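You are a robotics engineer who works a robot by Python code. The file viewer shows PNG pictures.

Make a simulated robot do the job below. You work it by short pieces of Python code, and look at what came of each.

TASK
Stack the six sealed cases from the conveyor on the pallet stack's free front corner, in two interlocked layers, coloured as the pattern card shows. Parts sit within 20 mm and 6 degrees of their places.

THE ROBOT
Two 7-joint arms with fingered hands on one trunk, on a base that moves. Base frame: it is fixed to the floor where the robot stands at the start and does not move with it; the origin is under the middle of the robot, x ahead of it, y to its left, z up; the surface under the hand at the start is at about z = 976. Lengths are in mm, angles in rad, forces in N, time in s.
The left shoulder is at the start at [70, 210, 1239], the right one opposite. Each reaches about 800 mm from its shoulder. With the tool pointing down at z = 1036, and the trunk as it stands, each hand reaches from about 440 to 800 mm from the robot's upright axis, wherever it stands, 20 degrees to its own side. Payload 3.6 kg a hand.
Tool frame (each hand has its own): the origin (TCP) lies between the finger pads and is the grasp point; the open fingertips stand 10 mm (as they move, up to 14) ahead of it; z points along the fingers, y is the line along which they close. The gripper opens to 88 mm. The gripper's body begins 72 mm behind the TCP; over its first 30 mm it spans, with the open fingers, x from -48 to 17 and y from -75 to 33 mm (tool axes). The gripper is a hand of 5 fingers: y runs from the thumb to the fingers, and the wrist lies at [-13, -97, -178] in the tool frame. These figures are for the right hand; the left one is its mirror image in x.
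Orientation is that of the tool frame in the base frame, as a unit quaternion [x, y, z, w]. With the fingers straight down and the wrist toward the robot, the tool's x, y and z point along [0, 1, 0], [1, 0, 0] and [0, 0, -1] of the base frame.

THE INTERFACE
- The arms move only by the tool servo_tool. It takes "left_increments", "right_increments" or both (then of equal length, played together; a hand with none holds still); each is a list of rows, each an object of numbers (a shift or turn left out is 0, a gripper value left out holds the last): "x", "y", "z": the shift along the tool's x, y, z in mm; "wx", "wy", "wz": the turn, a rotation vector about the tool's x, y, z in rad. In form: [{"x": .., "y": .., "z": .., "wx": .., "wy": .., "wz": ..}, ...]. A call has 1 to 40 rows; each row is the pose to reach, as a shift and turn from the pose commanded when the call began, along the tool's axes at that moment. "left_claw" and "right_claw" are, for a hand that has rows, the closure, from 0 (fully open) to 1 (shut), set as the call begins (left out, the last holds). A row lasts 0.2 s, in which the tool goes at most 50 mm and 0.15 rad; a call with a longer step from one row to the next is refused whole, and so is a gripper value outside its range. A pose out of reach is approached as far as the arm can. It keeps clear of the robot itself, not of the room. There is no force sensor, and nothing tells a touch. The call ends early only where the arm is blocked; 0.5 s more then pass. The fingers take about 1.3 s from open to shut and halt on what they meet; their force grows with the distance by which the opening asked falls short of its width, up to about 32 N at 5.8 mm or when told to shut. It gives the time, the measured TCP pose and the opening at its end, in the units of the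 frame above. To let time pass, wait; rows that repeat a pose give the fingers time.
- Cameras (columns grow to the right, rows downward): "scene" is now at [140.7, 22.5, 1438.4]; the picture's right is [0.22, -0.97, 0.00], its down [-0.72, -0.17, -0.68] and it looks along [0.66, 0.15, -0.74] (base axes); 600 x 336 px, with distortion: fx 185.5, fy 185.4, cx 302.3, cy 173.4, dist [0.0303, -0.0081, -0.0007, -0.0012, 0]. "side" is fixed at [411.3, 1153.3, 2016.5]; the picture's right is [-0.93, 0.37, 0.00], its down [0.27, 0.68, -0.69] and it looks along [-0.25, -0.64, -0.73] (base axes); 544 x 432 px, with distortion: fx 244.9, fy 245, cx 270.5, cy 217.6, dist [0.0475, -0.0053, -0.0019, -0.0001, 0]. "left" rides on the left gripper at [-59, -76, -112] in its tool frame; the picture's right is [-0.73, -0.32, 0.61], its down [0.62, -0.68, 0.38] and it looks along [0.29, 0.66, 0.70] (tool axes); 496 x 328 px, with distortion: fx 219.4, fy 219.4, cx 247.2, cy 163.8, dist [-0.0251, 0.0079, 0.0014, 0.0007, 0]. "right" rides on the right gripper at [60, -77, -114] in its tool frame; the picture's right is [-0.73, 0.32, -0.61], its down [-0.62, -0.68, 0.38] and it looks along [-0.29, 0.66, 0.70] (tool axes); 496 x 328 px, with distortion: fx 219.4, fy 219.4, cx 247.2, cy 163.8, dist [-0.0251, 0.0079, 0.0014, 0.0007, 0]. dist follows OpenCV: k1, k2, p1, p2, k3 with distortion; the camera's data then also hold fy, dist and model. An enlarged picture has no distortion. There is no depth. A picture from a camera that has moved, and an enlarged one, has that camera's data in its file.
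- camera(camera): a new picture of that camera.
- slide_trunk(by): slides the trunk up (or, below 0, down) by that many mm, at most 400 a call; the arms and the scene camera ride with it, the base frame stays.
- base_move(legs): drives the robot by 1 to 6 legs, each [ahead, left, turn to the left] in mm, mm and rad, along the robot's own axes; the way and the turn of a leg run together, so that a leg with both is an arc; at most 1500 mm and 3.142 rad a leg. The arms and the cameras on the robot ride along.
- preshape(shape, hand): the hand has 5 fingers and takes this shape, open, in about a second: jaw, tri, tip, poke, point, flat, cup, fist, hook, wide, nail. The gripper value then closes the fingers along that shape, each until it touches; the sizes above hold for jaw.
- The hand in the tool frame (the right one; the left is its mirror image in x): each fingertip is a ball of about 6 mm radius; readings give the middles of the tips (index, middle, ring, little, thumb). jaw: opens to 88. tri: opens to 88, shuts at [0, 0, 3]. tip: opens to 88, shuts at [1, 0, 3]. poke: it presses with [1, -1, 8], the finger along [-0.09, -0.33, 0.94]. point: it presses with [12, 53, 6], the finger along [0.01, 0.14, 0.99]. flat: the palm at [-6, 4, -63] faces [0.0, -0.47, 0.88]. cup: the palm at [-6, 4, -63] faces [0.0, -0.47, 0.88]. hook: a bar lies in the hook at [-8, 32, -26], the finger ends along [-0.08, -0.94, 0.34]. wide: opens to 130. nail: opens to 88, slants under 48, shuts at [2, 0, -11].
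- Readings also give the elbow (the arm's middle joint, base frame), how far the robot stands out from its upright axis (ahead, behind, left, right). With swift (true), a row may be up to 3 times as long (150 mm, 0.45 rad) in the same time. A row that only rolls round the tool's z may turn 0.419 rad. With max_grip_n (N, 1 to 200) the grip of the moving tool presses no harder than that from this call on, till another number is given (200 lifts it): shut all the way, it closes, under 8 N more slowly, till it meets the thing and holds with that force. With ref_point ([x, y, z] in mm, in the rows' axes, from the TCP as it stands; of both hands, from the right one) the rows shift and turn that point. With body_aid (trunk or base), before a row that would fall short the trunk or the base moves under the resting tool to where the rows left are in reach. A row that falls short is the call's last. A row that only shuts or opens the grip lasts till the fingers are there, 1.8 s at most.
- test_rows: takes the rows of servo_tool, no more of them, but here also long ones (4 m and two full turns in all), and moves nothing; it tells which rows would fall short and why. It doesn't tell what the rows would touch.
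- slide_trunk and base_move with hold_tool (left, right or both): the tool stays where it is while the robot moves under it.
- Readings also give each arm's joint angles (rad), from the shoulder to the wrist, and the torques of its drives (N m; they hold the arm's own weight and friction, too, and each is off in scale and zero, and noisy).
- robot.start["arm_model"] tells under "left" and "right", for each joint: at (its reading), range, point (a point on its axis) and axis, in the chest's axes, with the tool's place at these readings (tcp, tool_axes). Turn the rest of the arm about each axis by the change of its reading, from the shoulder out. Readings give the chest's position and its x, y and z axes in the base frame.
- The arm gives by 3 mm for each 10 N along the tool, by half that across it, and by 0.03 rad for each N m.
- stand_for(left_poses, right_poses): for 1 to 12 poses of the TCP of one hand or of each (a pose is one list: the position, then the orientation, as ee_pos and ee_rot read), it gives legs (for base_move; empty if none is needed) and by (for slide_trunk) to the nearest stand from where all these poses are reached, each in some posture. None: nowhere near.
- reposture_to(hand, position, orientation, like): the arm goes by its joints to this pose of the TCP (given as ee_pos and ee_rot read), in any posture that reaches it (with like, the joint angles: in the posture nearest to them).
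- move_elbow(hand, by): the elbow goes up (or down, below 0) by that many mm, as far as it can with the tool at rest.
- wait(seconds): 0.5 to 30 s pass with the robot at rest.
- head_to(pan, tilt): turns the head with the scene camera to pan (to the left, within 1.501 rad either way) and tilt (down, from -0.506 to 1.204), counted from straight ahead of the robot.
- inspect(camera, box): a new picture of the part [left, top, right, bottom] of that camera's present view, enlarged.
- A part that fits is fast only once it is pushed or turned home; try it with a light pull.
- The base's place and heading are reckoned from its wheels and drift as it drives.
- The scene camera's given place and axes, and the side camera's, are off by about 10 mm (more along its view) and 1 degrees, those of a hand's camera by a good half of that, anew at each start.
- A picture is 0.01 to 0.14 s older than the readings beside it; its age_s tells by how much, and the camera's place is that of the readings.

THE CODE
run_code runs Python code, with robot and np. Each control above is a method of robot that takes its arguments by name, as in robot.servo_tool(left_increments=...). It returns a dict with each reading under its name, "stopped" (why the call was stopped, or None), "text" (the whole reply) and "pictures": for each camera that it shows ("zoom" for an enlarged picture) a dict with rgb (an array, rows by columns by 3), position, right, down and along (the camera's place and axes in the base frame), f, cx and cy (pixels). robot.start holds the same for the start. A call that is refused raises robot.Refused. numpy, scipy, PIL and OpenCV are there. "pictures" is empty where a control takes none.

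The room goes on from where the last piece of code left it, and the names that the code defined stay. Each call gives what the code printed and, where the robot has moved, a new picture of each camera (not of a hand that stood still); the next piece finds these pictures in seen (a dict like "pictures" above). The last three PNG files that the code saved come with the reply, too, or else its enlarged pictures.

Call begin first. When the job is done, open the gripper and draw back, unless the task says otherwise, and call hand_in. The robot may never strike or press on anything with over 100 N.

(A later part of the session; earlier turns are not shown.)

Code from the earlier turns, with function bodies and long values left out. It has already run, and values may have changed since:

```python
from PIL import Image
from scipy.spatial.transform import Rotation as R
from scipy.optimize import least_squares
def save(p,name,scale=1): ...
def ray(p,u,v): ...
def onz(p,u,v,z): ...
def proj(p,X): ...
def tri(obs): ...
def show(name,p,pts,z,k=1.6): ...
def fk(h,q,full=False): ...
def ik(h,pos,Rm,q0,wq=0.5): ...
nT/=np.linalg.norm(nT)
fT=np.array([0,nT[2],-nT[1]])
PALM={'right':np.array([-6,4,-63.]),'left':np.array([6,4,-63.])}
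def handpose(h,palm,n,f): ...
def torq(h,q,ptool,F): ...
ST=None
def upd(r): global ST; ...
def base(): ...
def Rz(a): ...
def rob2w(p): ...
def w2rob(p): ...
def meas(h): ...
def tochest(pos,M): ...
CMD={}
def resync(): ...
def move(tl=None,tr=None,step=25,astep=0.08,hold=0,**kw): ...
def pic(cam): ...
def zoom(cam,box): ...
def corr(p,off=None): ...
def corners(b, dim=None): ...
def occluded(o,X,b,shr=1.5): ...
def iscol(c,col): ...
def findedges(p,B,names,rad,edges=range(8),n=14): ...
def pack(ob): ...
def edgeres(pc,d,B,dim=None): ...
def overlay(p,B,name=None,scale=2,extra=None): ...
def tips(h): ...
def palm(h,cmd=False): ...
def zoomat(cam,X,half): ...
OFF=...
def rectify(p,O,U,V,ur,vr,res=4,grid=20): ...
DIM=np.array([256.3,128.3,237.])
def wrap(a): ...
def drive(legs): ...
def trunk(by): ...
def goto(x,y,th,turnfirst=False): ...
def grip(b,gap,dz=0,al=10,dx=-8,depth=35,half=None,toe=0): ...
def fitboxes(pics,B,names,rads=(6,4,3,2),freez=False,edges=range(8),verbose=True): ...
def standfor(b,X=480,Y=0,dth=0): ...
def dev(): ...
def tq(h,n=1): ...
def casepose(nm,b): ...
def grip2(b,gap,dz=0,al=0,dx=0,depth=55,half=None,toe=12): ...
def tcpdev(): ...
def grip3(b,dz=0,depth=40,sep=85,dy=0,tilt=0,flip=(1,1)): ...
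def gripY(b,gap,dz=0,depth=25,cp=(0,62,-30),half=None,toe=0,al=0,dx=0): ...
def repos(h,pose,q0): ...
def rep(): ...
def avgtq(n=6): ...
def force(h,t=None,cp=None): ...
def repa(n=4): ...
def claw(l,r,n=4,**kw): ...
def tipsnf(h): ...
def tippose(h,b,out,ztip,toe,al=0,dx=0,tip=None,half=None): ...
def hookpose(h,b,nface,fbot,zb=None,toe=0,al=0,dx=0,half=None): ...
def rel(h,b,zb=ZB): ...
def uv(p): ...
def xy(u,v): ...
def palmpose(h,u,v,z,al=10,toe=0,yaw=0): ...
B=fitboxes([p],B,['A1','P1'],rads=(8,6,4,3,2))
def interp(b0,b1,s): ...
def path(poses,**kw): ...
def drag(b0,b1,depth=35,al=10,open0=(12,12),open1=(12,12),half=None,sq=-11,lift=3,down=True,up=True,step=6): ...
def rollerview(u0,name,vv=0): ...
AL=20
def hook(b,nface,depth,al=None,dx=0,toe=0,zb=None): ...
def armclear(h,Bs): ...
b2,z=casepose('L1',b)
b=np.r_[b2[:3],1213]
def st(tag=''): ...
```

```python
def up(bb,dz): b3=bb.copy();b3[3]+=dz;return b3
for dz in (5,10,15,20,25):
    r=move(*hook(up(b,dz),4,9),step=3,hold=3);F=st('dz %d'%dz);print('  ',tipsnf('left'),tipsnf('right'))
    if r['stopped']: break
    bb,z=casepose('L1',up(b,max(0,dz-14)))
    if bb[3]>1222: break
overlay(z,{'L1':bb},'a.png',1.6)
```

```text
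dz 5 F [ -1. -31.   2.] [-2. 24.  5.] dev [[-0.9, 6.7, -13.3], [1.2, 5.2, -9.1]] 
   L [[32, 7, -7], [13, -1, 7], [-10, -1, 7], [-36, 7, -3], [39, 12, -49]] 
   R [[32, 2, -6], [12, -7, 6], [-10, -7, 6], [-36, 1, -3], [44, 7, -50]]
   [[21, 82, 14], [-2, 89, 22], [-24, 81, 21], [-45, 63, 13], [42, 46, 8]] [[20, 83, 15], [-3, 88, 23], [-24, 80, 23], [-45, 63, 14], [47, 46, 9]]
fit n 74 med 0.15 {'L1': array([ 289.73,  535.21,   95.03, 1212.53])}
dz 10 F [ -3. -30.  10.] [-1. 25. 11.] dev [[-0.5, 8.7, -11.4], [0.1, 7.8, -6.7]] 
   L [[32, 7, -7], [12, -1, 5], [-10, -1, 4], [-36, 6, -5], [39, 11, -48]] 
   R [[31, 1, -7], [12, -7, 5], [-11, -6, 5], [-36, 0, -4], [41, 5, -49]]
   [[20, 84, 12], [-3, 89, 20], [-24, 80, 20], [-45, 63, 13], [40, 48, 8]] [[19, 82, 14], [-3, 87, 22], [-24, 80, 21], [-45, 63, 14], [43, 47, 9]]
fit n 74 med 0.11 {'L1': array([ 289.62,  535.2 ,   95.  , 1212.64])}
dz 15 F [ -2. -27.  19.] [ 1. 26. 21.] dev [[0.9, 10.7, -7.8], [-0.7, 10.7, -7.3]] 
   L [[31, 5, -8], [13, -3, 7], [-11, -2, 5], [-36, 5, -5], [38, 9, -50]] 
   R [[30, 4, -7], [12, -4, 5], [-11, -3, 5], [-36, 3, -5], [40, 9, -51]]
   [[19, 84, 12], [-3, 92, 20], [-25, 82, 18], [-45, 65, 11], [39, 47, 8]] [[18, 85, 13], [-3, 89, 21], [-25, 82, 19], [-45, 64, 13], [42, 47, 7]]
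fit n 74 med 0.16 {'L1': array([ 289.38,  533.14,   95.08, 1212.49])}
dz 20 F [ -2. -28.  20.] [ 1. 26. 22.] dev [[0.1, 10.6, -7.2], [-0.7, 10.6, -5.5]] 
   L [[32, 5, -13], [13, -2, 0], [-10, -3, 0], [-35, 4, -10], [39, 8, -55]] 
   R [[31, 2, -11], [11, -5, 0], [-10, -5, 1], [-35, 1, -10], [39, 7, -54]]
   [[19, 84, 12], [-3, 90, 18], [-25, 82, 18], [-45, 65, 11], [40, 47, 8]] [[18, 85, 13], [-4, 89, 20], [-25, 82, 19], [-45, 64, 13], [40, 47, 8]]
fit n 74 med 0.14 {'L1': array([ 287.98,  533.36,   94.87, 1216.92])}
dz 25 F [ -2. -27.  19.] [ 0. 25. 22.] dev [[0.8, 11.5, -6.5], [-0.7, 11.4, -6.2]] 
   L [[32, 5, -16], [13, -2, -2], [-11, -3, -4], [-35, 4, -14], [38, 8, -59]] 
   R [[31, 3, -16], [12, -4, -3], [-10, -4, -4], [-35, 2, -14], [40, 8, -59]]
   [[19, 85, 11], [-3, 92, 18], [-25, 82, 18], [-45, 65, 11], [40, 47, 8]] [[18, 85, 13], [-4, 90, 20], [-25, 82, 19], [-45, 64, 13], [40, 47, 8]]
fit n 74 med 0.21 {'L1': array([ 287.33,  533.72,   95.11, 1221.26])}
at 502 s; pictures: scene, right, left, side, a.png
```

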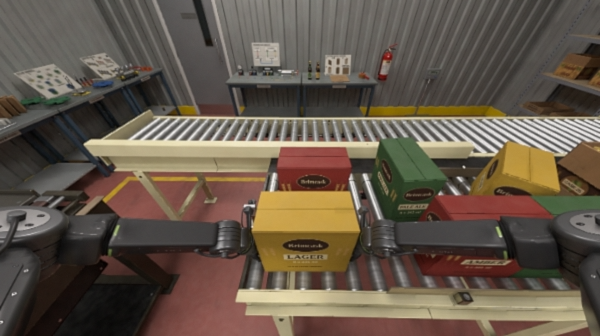

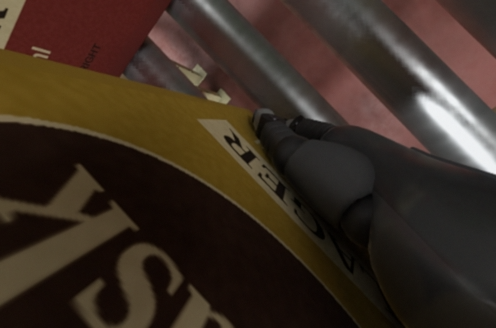

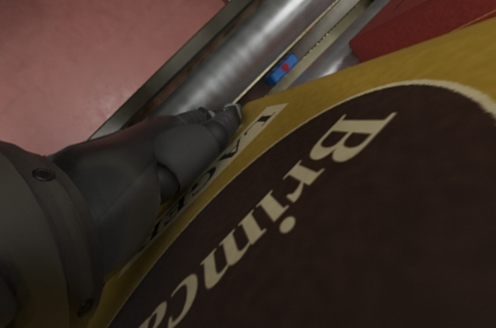

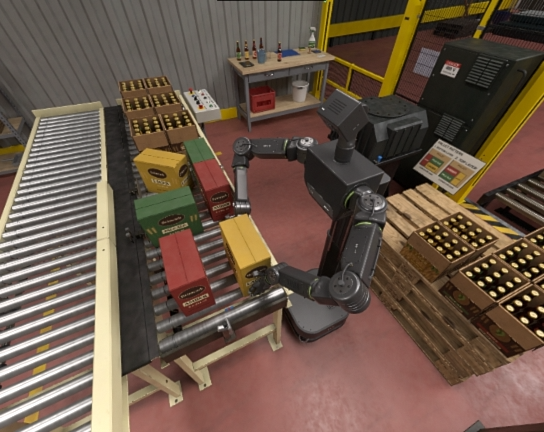

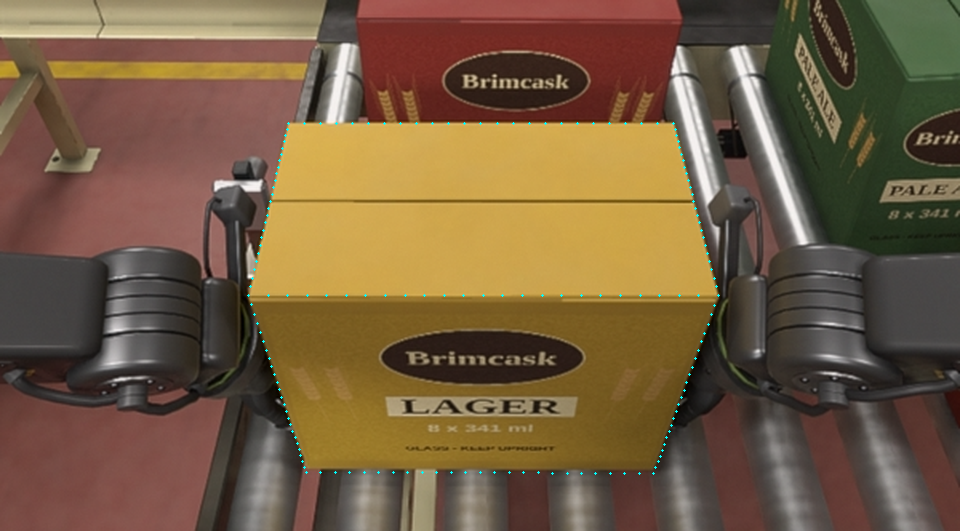

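```python
r=move(*hook(up(b,28),1,9),step=3,hold=3);F=st('sq')
for gn in (16,24):
    r=claw(0.8,0.8,8,max_grip_n=gn);st('grip %d'%gn);print('  ',tipsnf('left'),tipsnf('right'),[R.from_matrix(CMD[h][1].T@meas(h)[1]).as_rotvec().round(3).tolist() for h in('left','right')])
    if r['stopped']: break
bb,z=casepose('L1',up(b,12))
save(zoomat('side',bb[[0,1,3]]-[0,-100,150],45),'a.png',1.5)
save(zoomat('scene',palm('right'),50),'b.png',1.4)
```

```text
sq F [ -2. -31.  21.] [ 0. 29. 22.] dev [[-0.0, 12.8, -8.3], [-0.4, 11.7, -7.6]] 
   L [[33, 5, -20], [14, -3, -5], [-10, -1, -6], [-35, 4, -17], [39, 8, -61]] 
   R [[31, 2, -20], [12, -5, -7], [-10, -4, -7], [-35, 1, -18], [39, 6, -63]]
grip 16 F [ -1. -32.  19.] [ 0. 30. 21.] dev [[-0.2, 12.8, -8.5], [-0.5, 12.0, -7.8]] 
   L [[32, 4, -20], [14, -2, -6], [-8, -3, -6], [-34, 3, -18], [38, 8, -62]] 
   R [[31, 2, -20], [13, -5, -7], [-10, -6, -7], [-35, 1, -18], [39, 7, -62]]
   [[18, 84, 12], [-3, 91, 18], [-24, 84, 18], [-44, 63, 12], [39, 47, 8]] [[18, 85, 13], [-4, 90, 20], [-25, 82, 20], [-45, 64, 13], [40, 47, 8]] [[-0.022, -0.006, -0.01], [-0.022, 0.006, 0.009]]
grip 24 F [ -2. -34.  18.] [ 1. 33. 23.] dev [[0.3, 12.2, -10.1], [-1.5, 13.1, -9.5]] 
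   L [[31, 4, -21], [12, -3, -8], [-10, -4, -9], [-36, 3, -19], [40, 9, -63]] 
   R [[31, 3, -21], [10, -5, -8], [-12, -3, -8], [-36, 2, -18], [40, 8, -62]]
   [[19, 84, 13], [-4, 90, 20], [-24, 82, 20], [-45, 64, 13], [41, 47, 7]] [[19, 83, 14], [-4, 88, 22], [-25, 81, 20], [-45, 63, 14], [42, 48, 9]] [[-0.022, -0.005, -0.011], [-0.024, 0.003, 0.008]]
fit n 74 med 0.2 {'L1': array([ 288.06,  533.07,   95.09, 1224.94])}
at 517 s; pictures: scene, left, side, a.png, b.png
```

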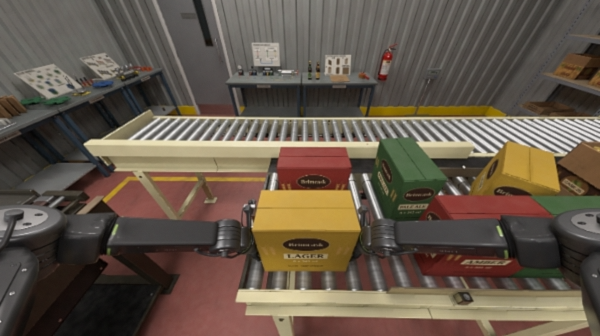

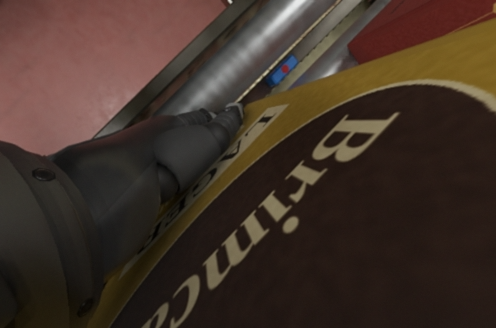

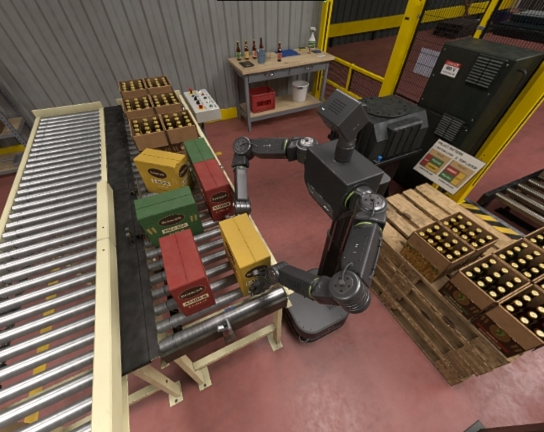

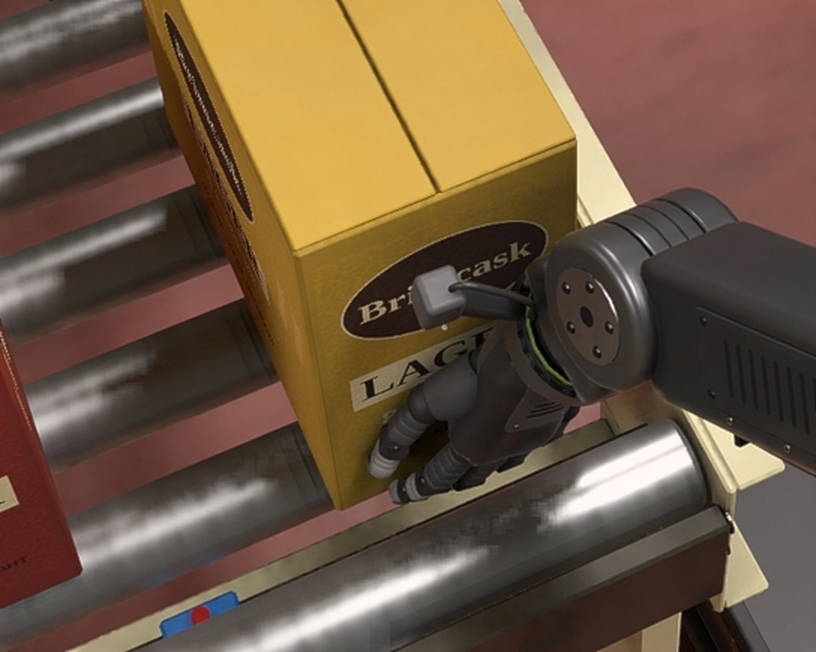

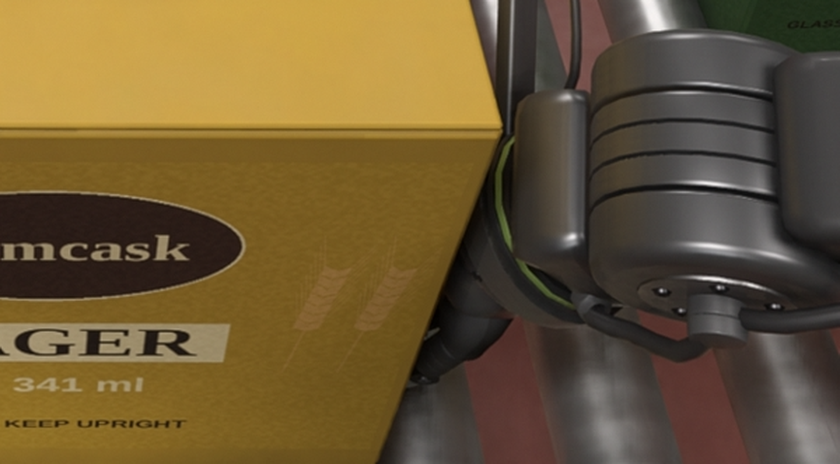

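```python
def shift(d,rotv=None,about=None):
    out=[];Rm=np.eye(3) if rotv is None else R.from_rotvec(rotv).as_matrix()
    c=(CMD['left'][0]+CMD['right'][0])/2 if about is None else np.array(about,float)
    return [(c+Rm@(CMD[h][0]-c)+np.array(d,float),Rm@CMD[h][1]) for h in ('left','right')]
def smove(d,rotv=None,about=None,step=8,astep=0.03,hold=2):
    d=np.array(d,float);rv=np.zeros(3) if rotv is None else np.array(rotv,float)
    n=int(max(np.linalg.norm(d)/step,np.linalg.norm(rv)/astep,1))+2
    ss=[0.5-0.5*np.cos(np.pi*(i+1)/n) for i in range(n)]+[1]*hold
    return path([shift(d*s,rv*s,about) for s in ss])
def hookc():
    return np.mean([tips(h)[1:3].mean(0) for h in ('left','right')],0)
def heldguess():
    c=hookc();d=tips('left')[1:3].mean(0)-tips('right')[1:3].mean(0);return np.r_[c[:2],np.arctan2(d[1],d[0]),c[2]+4+DIM[2]]
def fit6(p,b0,nm,rads=(5,3,2,2),B_other={}):
    x=np.zeros(6)
    def cam(x):
        pc=corr(p);c=b0[[0,1,3]]-[0,0,DIM[2]];Rm=R.from_rotvec(Rz(b0[2])@x[3:]/100).as_matrix();q=dict(pc)
        q['position']=c+Rm.T@(pc['position']-c-x[:3])
        for k in ('right','down','along'): q[k]=Rm.T@pc[k]
        q['cam']='none';return q
    OFF['none']=np.zeros(6)
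    for rad in rads:
        d=pack(findedges(cam(x),{nm:b0},[nm],rad*p.get('rs',1),range(12)))
        s=least_squares(lambda x:edgeres(cam(x),d,{nm:b0}),x,loss='cauchy',f_scale=0.6);x=s.x
    return x
def held(nm,verbose=True):
    g=heldguess();z=zoomat('scene',g[[0,1,3]]-[0,0,90],115);z['rs']=2;x=fit6(z,g,nm);Rr=Rz(-base()[2])
    F=[Rr@force(h)[:3] for h in ('left','right')]
    if verbose: print('held: bottom centre rel. hooks',(Rz(-(g[2]-np.pi/2))@x[:3]).round(1),'tilt(long,cross,yaw) deg',np.degrees(x[3:]/100).round(1),'z',round(g[3]-DIM[2]+x[2],1),'F',F[0].round(0),F[1].round(0),'n',[t[2] for t in tipsnf('left')],[t[2] for t in tipsnf('right')])
    return np.r_[g[:2]+x[:2],g[2]+x[5]/100,g[3]+x[2]],z
print('n face',((np.linalg.norm(palm('left')-palm('right'))-DIM[0])/2).round(1))
smove([0,0,10]);held('L1')
ax=Rz(b[2])@[1,0,0]
for a in (0.09,-0.18,0.09):
    r=smove([0,0,0],ax*a,hookc(),astep=0.02);held('L1')
    if r['stopped']: break
upd(robot.wait(seconds=20));bb,z=held('L1')
```

```text
n face 15.0
held: bottom centre rel. hooks [-1.2 -1.4  1.3] tilt(long,cross,yaw) deg [-0.4 -0.4  0.2] z 999.3 F [ -2. -35.  20.] [ 1. 33. 22.] n [13, 20, 20, 13, 7] [14, 22, 20, 14, 9]
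held: bottom centre rel. hooks [ 0.5 -0.5  1.3] tilt(long,cross,yaw) deg [ 5.2 -0.2  0.3] z 999.6 F [  1. -38.  17.] [ 4. 36. 22.] n [13, 21, 20, 13, 7] [14, 22, 20, 14, 8]
held: bottom centre rel. hooks [-2.1 -0.6 -0.9] tilt(long,cross,yaw) deg [-6.  -0.3  0. ] z 997.7 F [ -4. -38.  18.] [-2. 34. 23.] n [13, 21, 20, 13, 8] [14, 22, 20, 14, 9]
held: bottom centre rel. hooks [-1.5  0.5  0.7] tilt(long,cross,yaw) deg [-1.  -0.4 -0.1] z 999.4 F [ -1. -38.  17.] [ 2. 35. 21.] n [13, 21, 20, 13, 8] [14, 22, 20, 14, 9]
held: bottom centre rel. hooks [-1.6  0.4  0.7] tilt(long,cross,yaw) deg [-1.  -0.3 -0. ] z 999.3 F [ -2. -39.  17.] [ 1. 36. 22.] n [13, 21, 20, 13, 8] [14, 22, 20, 14, 9]
at 554 s; pictures: scene, right, left, side, 623_zoom.png, 626_zoom.png, 629_zoom.png
```

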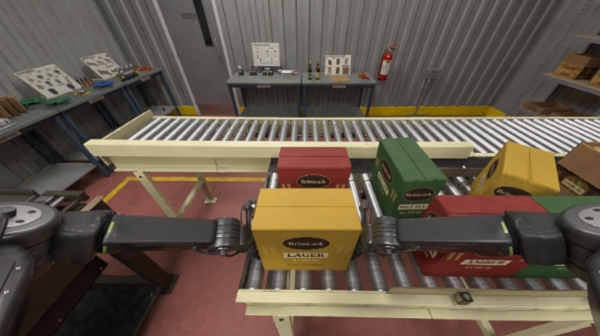

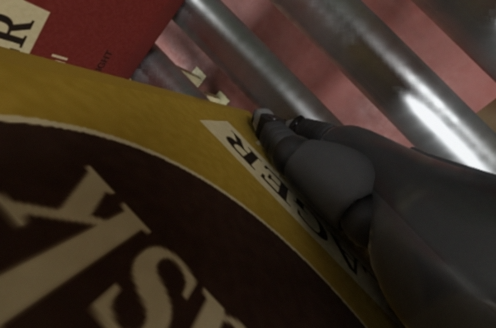

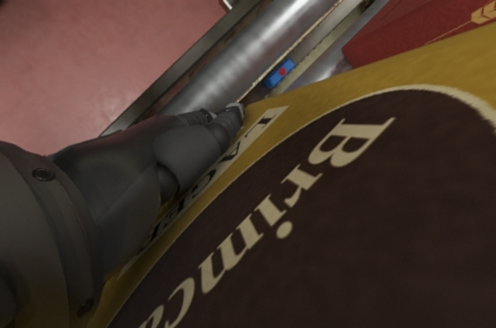

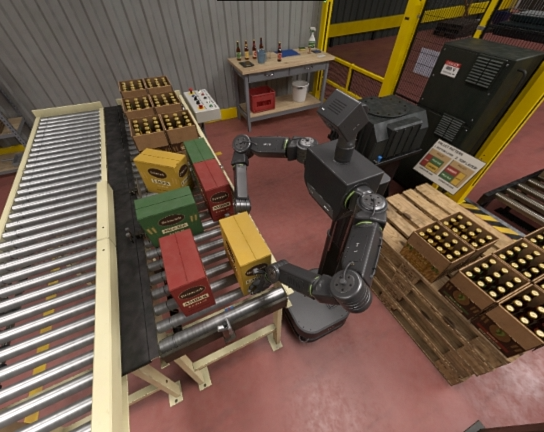

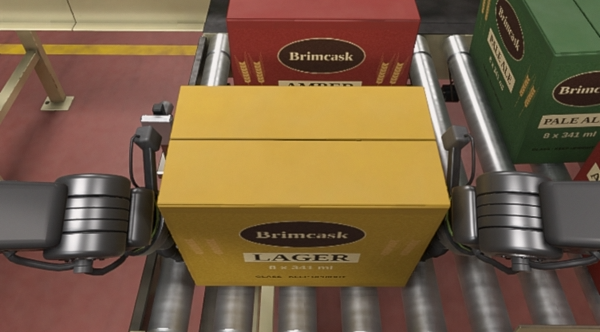

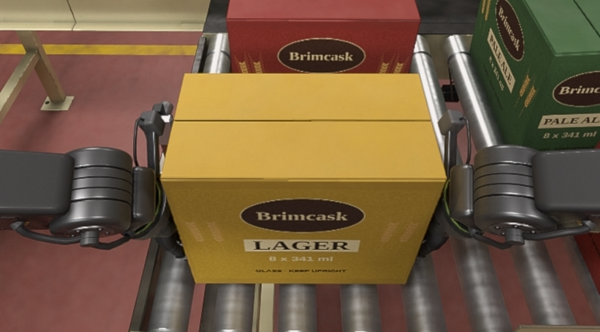

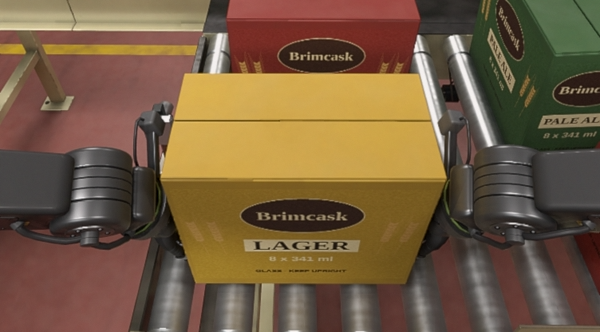

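```python
def squeeze(d,hold=3,**kw):
    u=CMD['left'][0]-CMD['right'][0];u[2]=0;u/=np.linalg.norm(u)
    return move((CMD['left'][0]-u*d,CMD['left'][1]),(CMD['right'][0]+u*d,CMD['right'][1]),step=3,hold=hold,**kw)
def sqforce(n=2):
    t=avgtq(n);C=np.array(ST['chest axes']);F=[force(h,t[h])[:3]@C for h in ('left','right')]
    u=palm('left')-palm('right');u[2]=0;u/=np.linalg.norm(u)
    return (-F[0]@u+F[1]@u)/2,F[0][2],F[1][2]
squeeze(-2);print(sqforce())
smove([0,0,-4]);held('L1')
drive([[-30,0,0]]);held('L1')
drive([[40,0,0]]);held('L1')
drive([[0,0,-0.06]]);held('L1')
drive([[0,0,0.06]]);bb,z=held('L1');print(sqforce(),tcpdev())
```

```text
(np.float64(31.3301817230848), np.float64(18.328846141664002), np.float64(22.00751800135024))
held: bottom centre rel. hooks [-2.  -0.8  1.6] tilt(long,cross,yaw) deg [-1.1 -0.5  0.7] z 995.8 F [ -2. -34.  17.] [ 1. 33. 20.] n [13, 21, 20, 13, 9] [14, 22, 20, 14, 8]
base [-229.   497.1] 4.35
held: bottom centre rel. hooks [ 6.5 23.7 12.1] tilt(long,cross,yaw) deg [-7.4 -7.1  2.4] z 1011.2 F [  0. -33.   5.] [ 4. 32.  9.] n [16, 23, 17, 15, 10] [17, 24, 19, 15, 9]
base [-188.3  504.4] 4.35
held: bottom centre rel. hooks [-353.5  237.4  445.5] tilt(long,cross,yaw) deg [ 95.9 -27.7 -78.6] z 1448.0 F [  1. -36.  -0.] [ 3. 32.  4.] n [22, 25, 20, 15, 8] [21, 27, 21, 15, 9]
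base [-184.5  500.1] 1.09
held: bottom centre rel. hooks [-50.1 -50.1  36.7] tilt(long,cross,yaw) deg [ 4.4 13.3 -9.8] z 1041.5 F [ -3. -40.   2.] [ 4. 30.  3.] n [22, 25, 20, 15, 8] [22, 28, 21, 15, 9]
base [-185.  503.] 4.53
held: bottom centre rel. hooks [0. 0. 0.] tilt(long,cross,yaw) deg [0. 0. 0.] z 1014.6 F [ 1. -1. -1.] [ 2.  1. -1.] n [28, 29, 29, 26, 16] [30, 36, 31, 21, 12]
(np.float64(0.3183326617576059), np.float64(-0.18751016045422245), np.float64(-0.9349228513681511)) [[2.1, 10.6, -6.9], [-3.6, 12.2, -9.4]]
at 575 s; pictures: scene, right, left, side, 642_zoom.png, 645_zoom.png, 648_zoom.png
```

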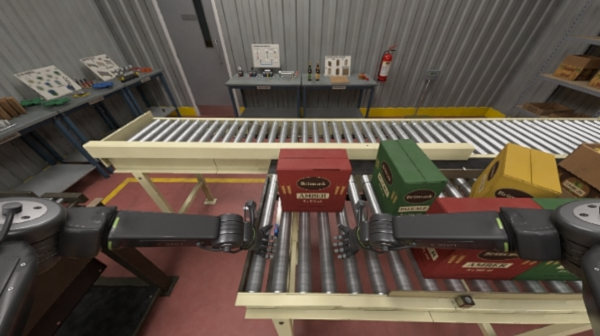

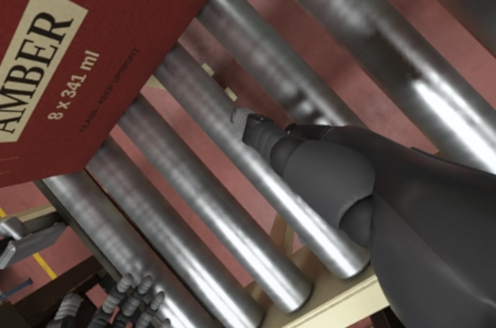

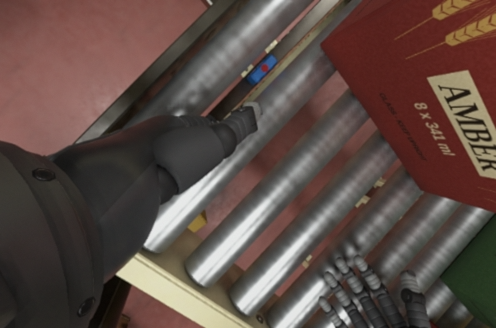

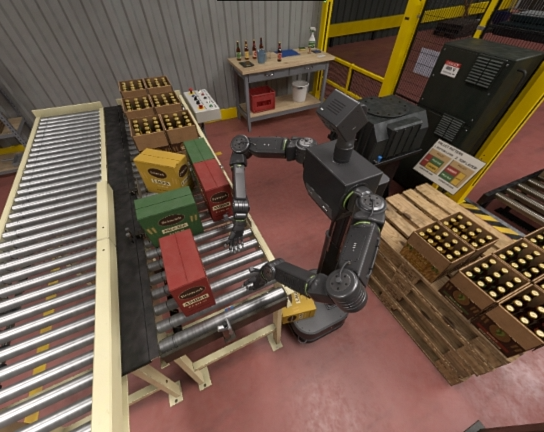

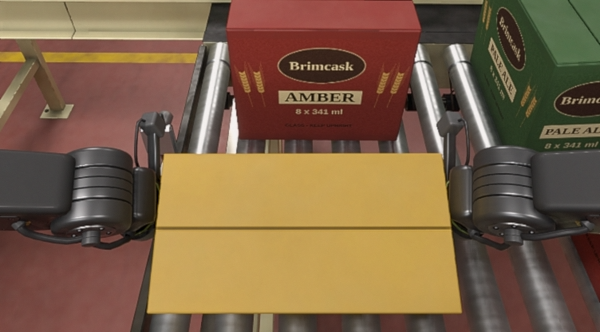

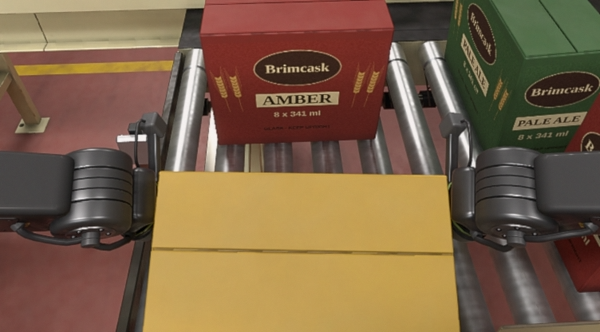

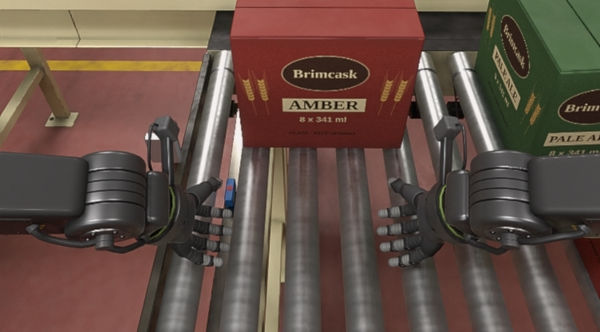

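```python
import os
print(sorted(os.listdir('.'))[-30:])
z=zoom('side',[260,270,350,350]);save(z,'a.png',1.5)
upd(robot.head_to(pan=0,tilt=1.2));robot.wait(seconds=0.5)
z=zoom('scene',[200,170,400,336]);save(z,'b.png',1.5)
fs=[f for f in os.listdir('.') if f.endswith('_zoom.png') and 630<=int(f.split('_')[0])<=641];print(fs)
ims=[Image.open(f) for f in sorted(fs)];W_=sum(i.width for i in ims);m=Image.new('RGB',(W_,ims[0].height));x=0
for i in ims: m.paste(i,(x,0));x+=i.width
m.save('c.png')
```

```text
['.link', '.mark', '.new', '.shown', 'a.png', 'b.png', 'c.png', 'now.json', 'pics', 'printed.txt']
[]
Traceback (most recent call last):
  File "code47", line 7, in <module>
    ims=[Image.open(f) for f in sorted(fs)];W_=sum(i.width for i in ims);m=Image.new('RGB',(W_,ims[0].height));x=0
                                                                                               ~~~^^^
IndexError: list index out of range
at 576 s; pictures: scene, side, a.png, b.png
```

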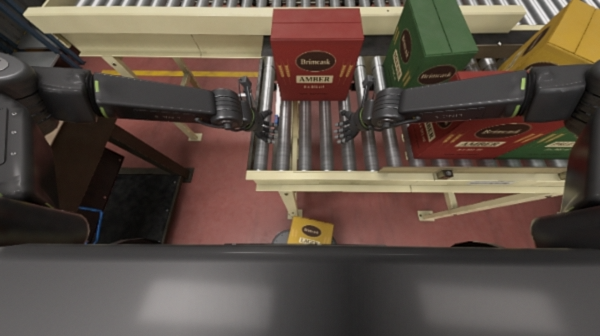

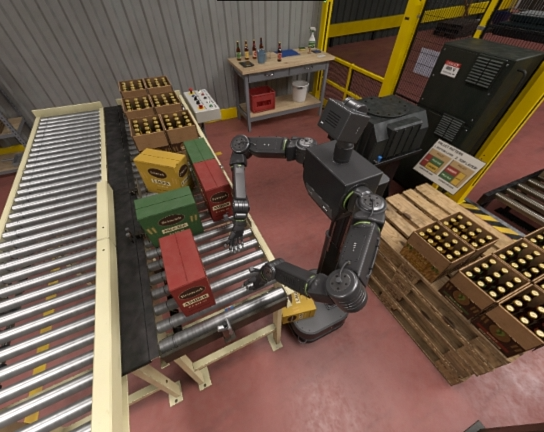

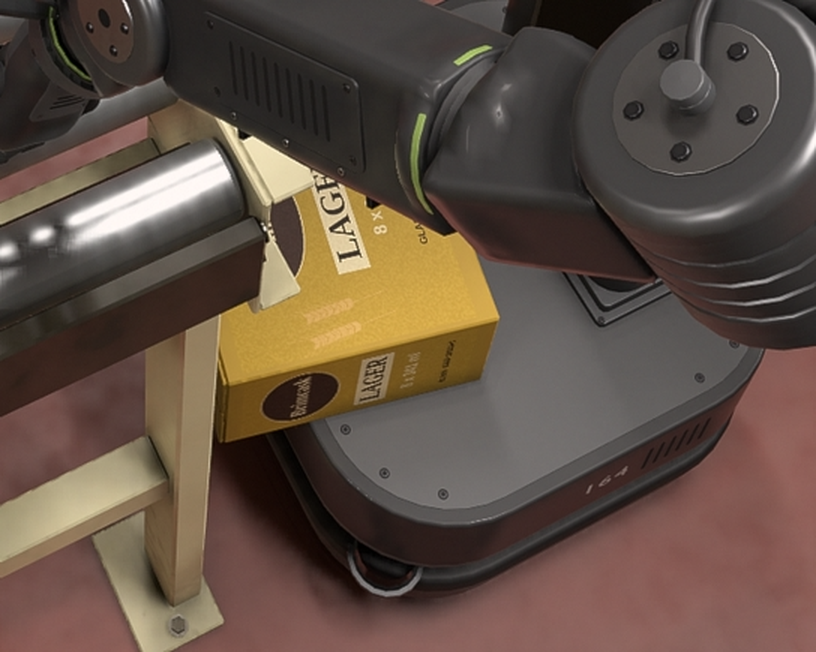

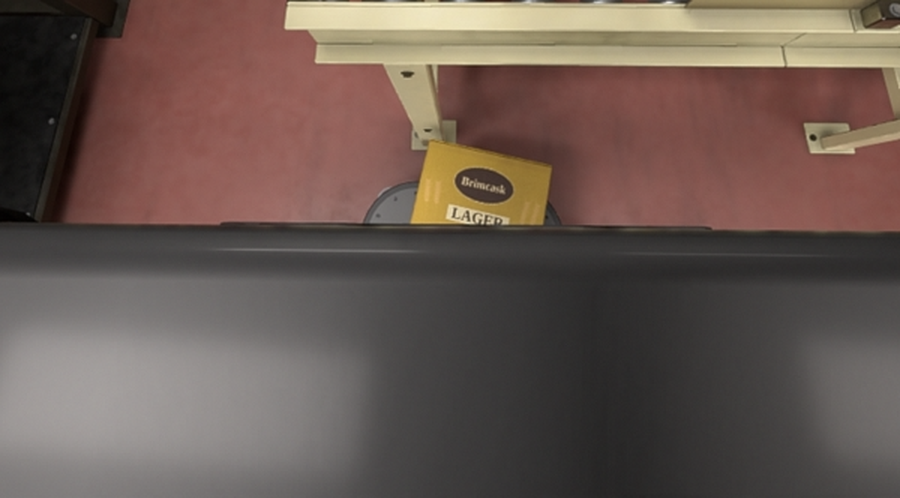

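```python
fs=sorted([f for f in os.listdir('pics') if f.endswith('_zoom.png')],key=lambda f:int(f.split('_')[0]));print(fs[-10:])
sel=[f for f in fs if 630<=int(f.split('_')[0])<=642]
ims=[Image.open('pics/'+f) for f in sel];m=Image.new('RGB',(1200,332*((len(ims)+1)//2)))
for i,im in enumerate(ims): m.paste(im,(600*(i%2),332*(i//2)))
m.save('c.png');print(sel)
print(ST['text'])
```

```text
['623_zoom.png', '626_zoom.png', '629_zoom.png', '636_zoom.png', '639_zoom.png', '642_zoom.png', '645_zoom.png', '648_zoom.png', '652_zoom.png', '655_zoom.png']
['636_zoom.png', '639_zoom.png', '642_zoom.png']
t: 575.9
left_ee_pos: [293.1, 607.5, 1066.3]
left_ee_rot: [0.051, 0.848, -0.499, 0.17]
left_grip_width: 12.3
left_shape: cup
left_fingertips: [[-13.4, 58.2, -2.7], [7.5, 65.3, 2.2], [29.3, 58.1, -2.9], [47.0, 43.3, -15.8], [-45.1, 32.5, -29.7]]
left_joint angles: [1.489, 0.777, -2.093, 1.929, -2.175, 0.553, -0.166]
left_joint torques: [10.95, -0.14, 5.48, 0.53, -0.29, -0.36, 0.02]
left_elbow: [84.7, 932.4, 1373.1]
right_ee_pos: [306.2, 461.0, 1065.1]
right_ee_rot: [0.84, 0.127, 0.126, -0.511]
right_grip_width: 12.1
right_shape: cup
right_fingertips: [[13.5, 56.5, -3.0], [-8.1, 64.1, 1.8], [-29.3, 57.9, -2.1], [-48.9, 42.6, -16.0], [44.6, 34.2, -29.5]]
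right_joint angles: [1.517, 0.784, -2.128, 1.913, -2.128, 0.515, -0.23]
right_joint torques: [12.21, -0.58, 5.42, 1.62, -0.11, -0.34, -0.03]
right_elbow: [150.0, 117.7, 1380.6]
trunk travel left (down, up): [-942.0, -2.0]
robot x, y, heading: [-185.3, 502.7, 0.079]
stands out: [549.0, 267.0, 482.0, 485.0]
chest position: [-180.5, 502.2, 1406.3]
chest axes: [[0.9971, 0.0761, -0.0038], [-0.0761, 0.9971, 0.0002], [0.0038, 0.0001, 1.0]]
head pan, tilt: [-0.002, 1.199]
at 576 s; pictures: c.png
```

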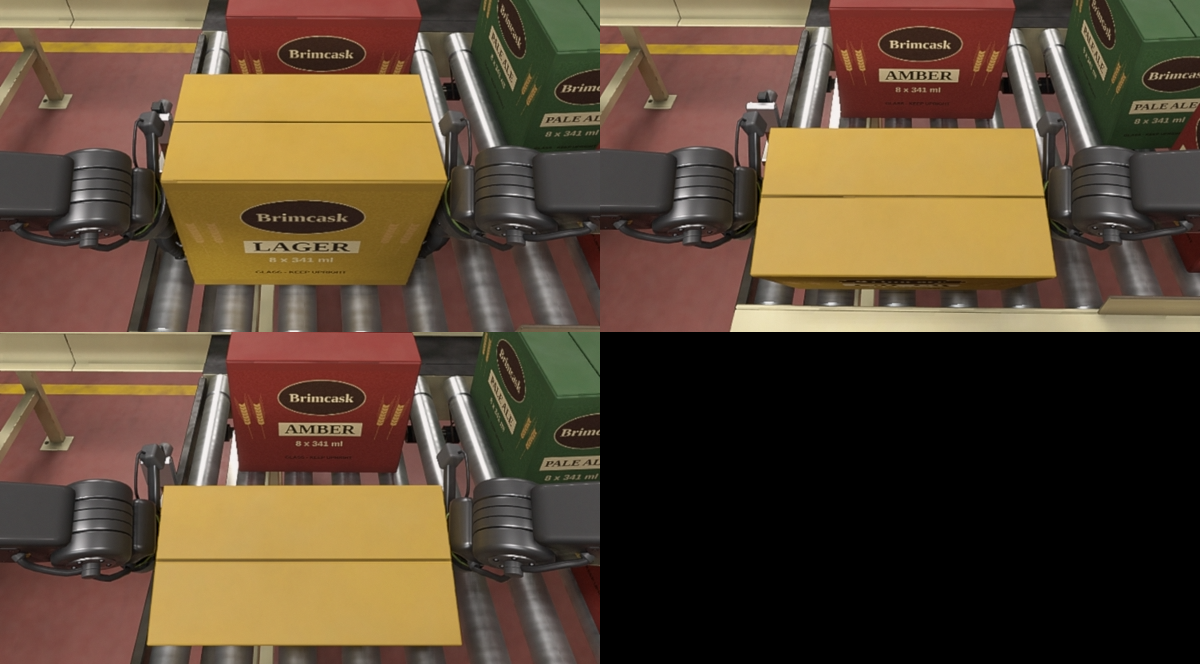

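```python
resync();claw(0.3,0.3,4,max_grip_n=200)
u=Rz(base()[2])@[0,1,0]
move((CMD['left'][0]+u*40+[0,0,200],CMD['left'][1]),(CMD['right'][0]-u*40+[0,0,200],CMD['right'][1]),step=25,hold=1);resync()
zs=zoom('side',[260,270,350,350]);zc=zoom('scene',[250,190,370,260]);save(zs,'a.png',1.5);save(zc,'b.png',1.5)
pc=corr(zs)
for z_ in (290,310,330):
    P=[onz(pc,u/1.5,v/1.5,z_) for u,v in ((220,381),(499,319))];print(z_,w2rob(P[0]),w2rob(P[1]),np.linalg.norm(P[0]-P[1]),[w2rob(onz(pc,u/1.5,v/1.5,z_-128)) for u,v in ((222,443),(481,380))])
```

```text
290 [285.92  37.63 290.  ] [ 43.68  95.95 290.  ] 249.15623921249096 [array([283.58,  45.16, 162.  ]), array([ 45.18,  98.75, 162.  ])]
310 [290.03  44.21 310.  ] [ 50.6  101.85 310.  ] 246.27597660271536 [array([287.44,  51.2 , 182.  ]), array([ 51.61, 104.22, 182.  ])]
330 [294.14  50.79 330.  ] [ 57.51 107.76 330.  ] 243.39571399293942 [array([291.29,  57.24, 202.  ]), array([ 58.03, 109.69, 202.  ])]
at 581 s; pictures: scene, right, left, side, a.png, b.png
```

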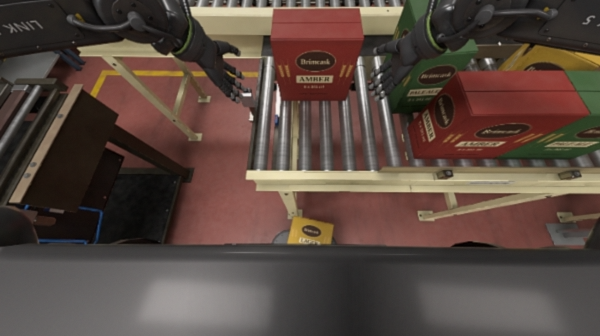

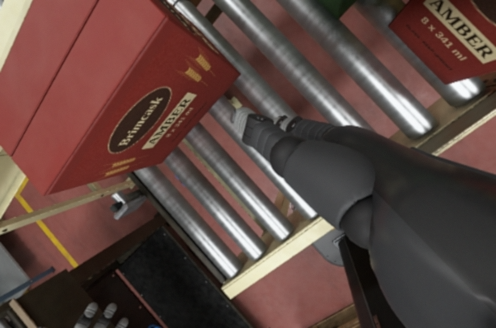

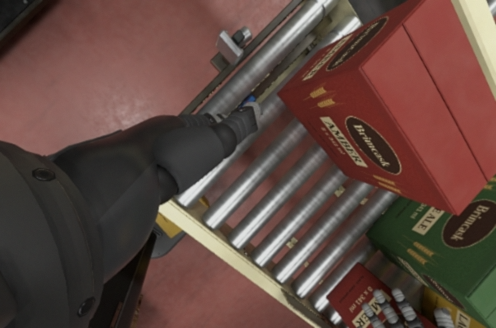

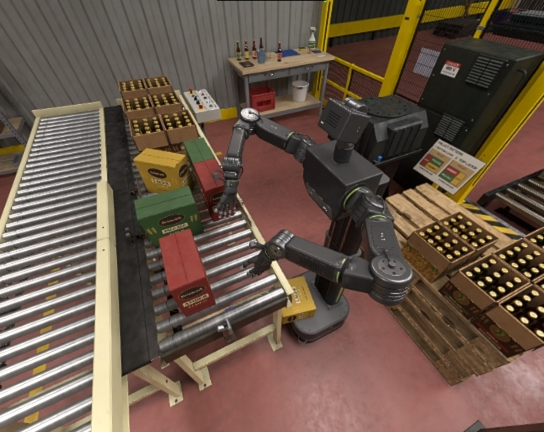

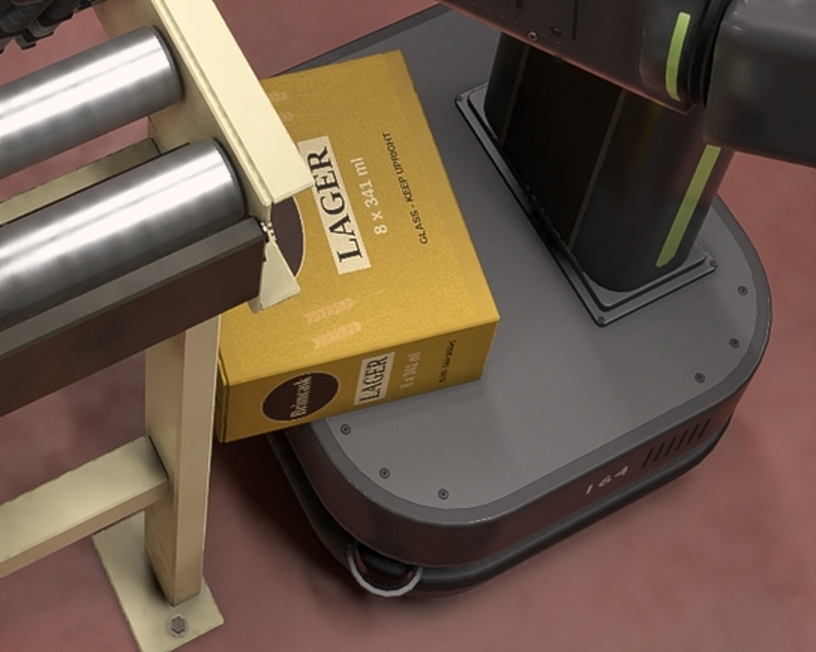

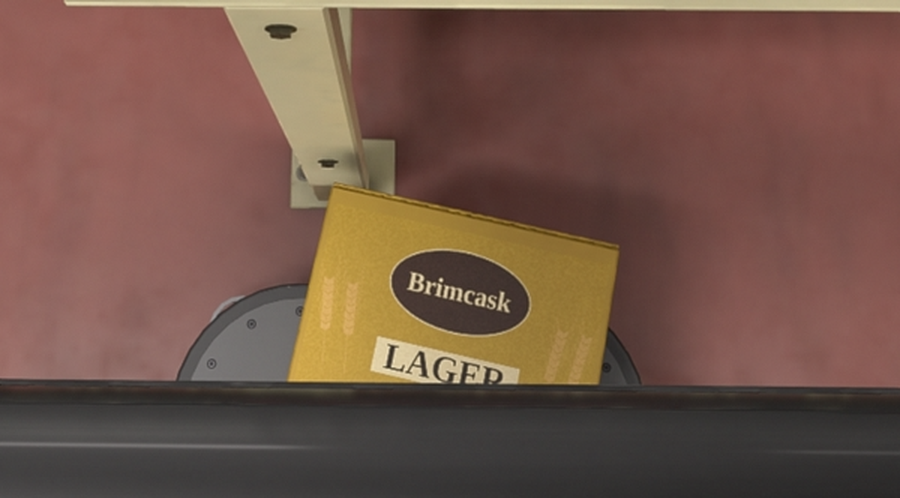

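```python
t0=ST['t'];t0=robot.wait(seconds=0.5)['t']
drive([[-180,0,0]]);print('dur',ST['t']-t0)
zs=zoomat('side',rob2w([100,0,250]),42);save(zs,'a.png',1.6)
zc=zoom('scene',[250,190,370,260]);save(zc,'b.png',1.5)
print(ST['stands out'])
```

```text
base [-364.   482.1] 4.64
dur 2.3999999999999773
[550.0, 267.0, 527.0, 531.0]
at 584 s; pictures: scene, right, left, side, a.png, b.png
```

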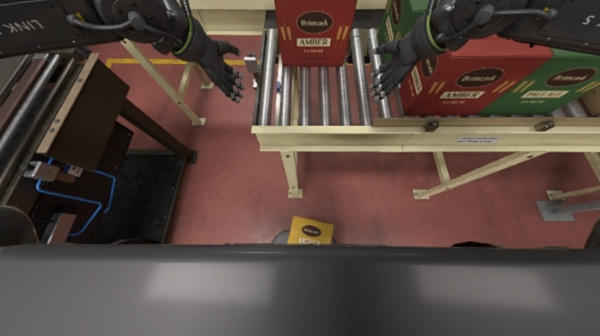

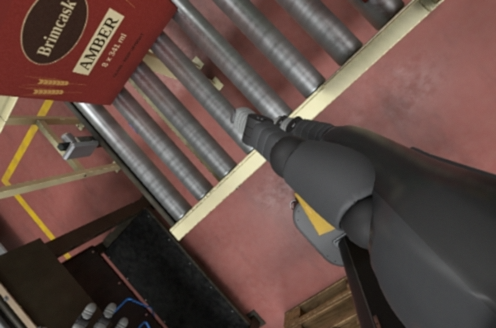

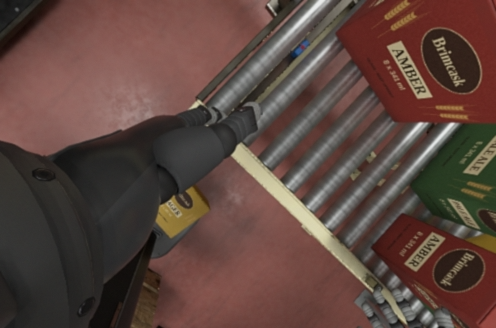

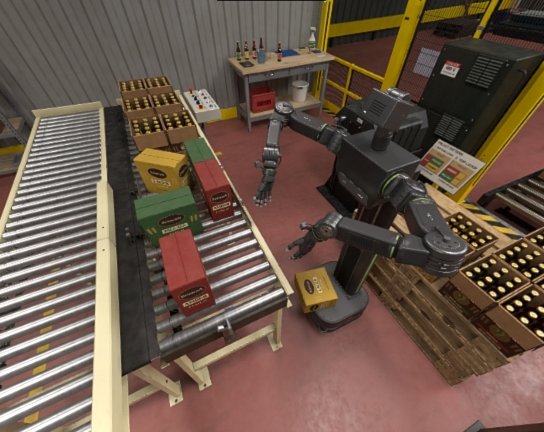

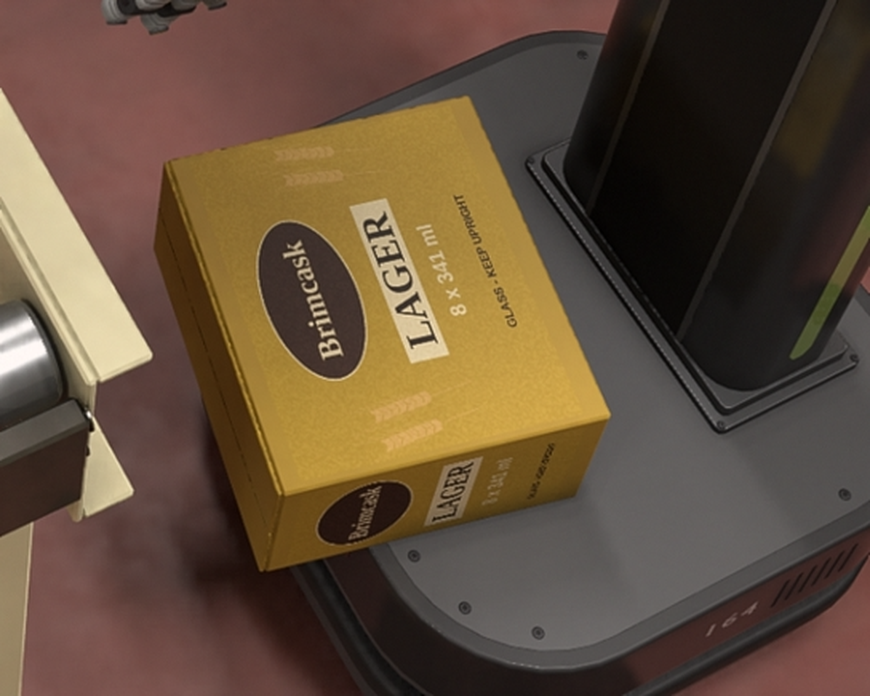

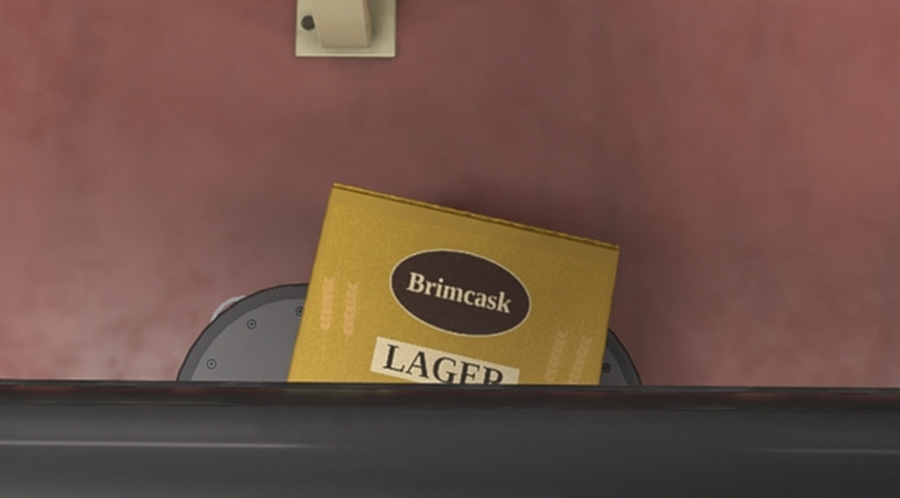

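```python
DIM0=np.array([256.3,128.3,237.]);DIML=np.array([256.3,237.,128.3])
DIM=DIML.copy()
c0=rob2w([140,-55,315]);bl=np.r_[c0[:2],base()[2]+np.radians(77),315]
zs['rs']=2.5;zc['rs']=2.5
fl=fitboxes([zs],{'L':bl},['L'],rads=(12,8,5,3,2),freez=True,edges=range(12))['L']
f2=fitboxes([zc],{'L':fl},['L'],rads=(12,8,5,3,2),freez=False)['L']
f3=fitboxes([zc,zs],{'L':fl},['L'],rads=(8,5,3,2),freez=True,edges=range(12))['L']
for f in (fl,f2,f3): print(w2rob(f[[0,1,3]]),np.degrees(f[2]-base()[2]))
overlay(zs,{'L':f3},'a.png',1.5)
zs2=zoomat('side',rob2w([0,0,200]),50)
zd=f3[3]-128.3
rectify(zs2,rob2w([0,0,zd]),Rz(base()[2])@[0,-1,0],Rz(base()[2])@[-1,0,0],(-320,320),(-330,250),1.5,50).save('b.png')
rectify(zc,rob2w([0,0,zd]),Rz(base()[2])@[0,-1,0],Rz(base()[2])@[-1,0,0],(-320,320),(-330,-50),1.5,50).save('c.png')
DIM=DIM0.copy()
```

```text
fit n 106 med 0.25 {'L': array([-205.21,  470.41,   82.02,  365.04])}
fit n 36 med 0.11 {'L': array([-208.76,  465.5 ,   82.91,  365.04])}
fit n 140 med 0.36 {'L': array([-207.71,  467.54,   82.14,  356.56])}
[157.33 -24.5  365.04] 77.37977115206805
[153.39 -29.11 365.04] 78.27113307121266
[154.6  -27.16 356.56] 77.4984049457081
at 584 s; pictures: a.png, b.png, c.png
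```

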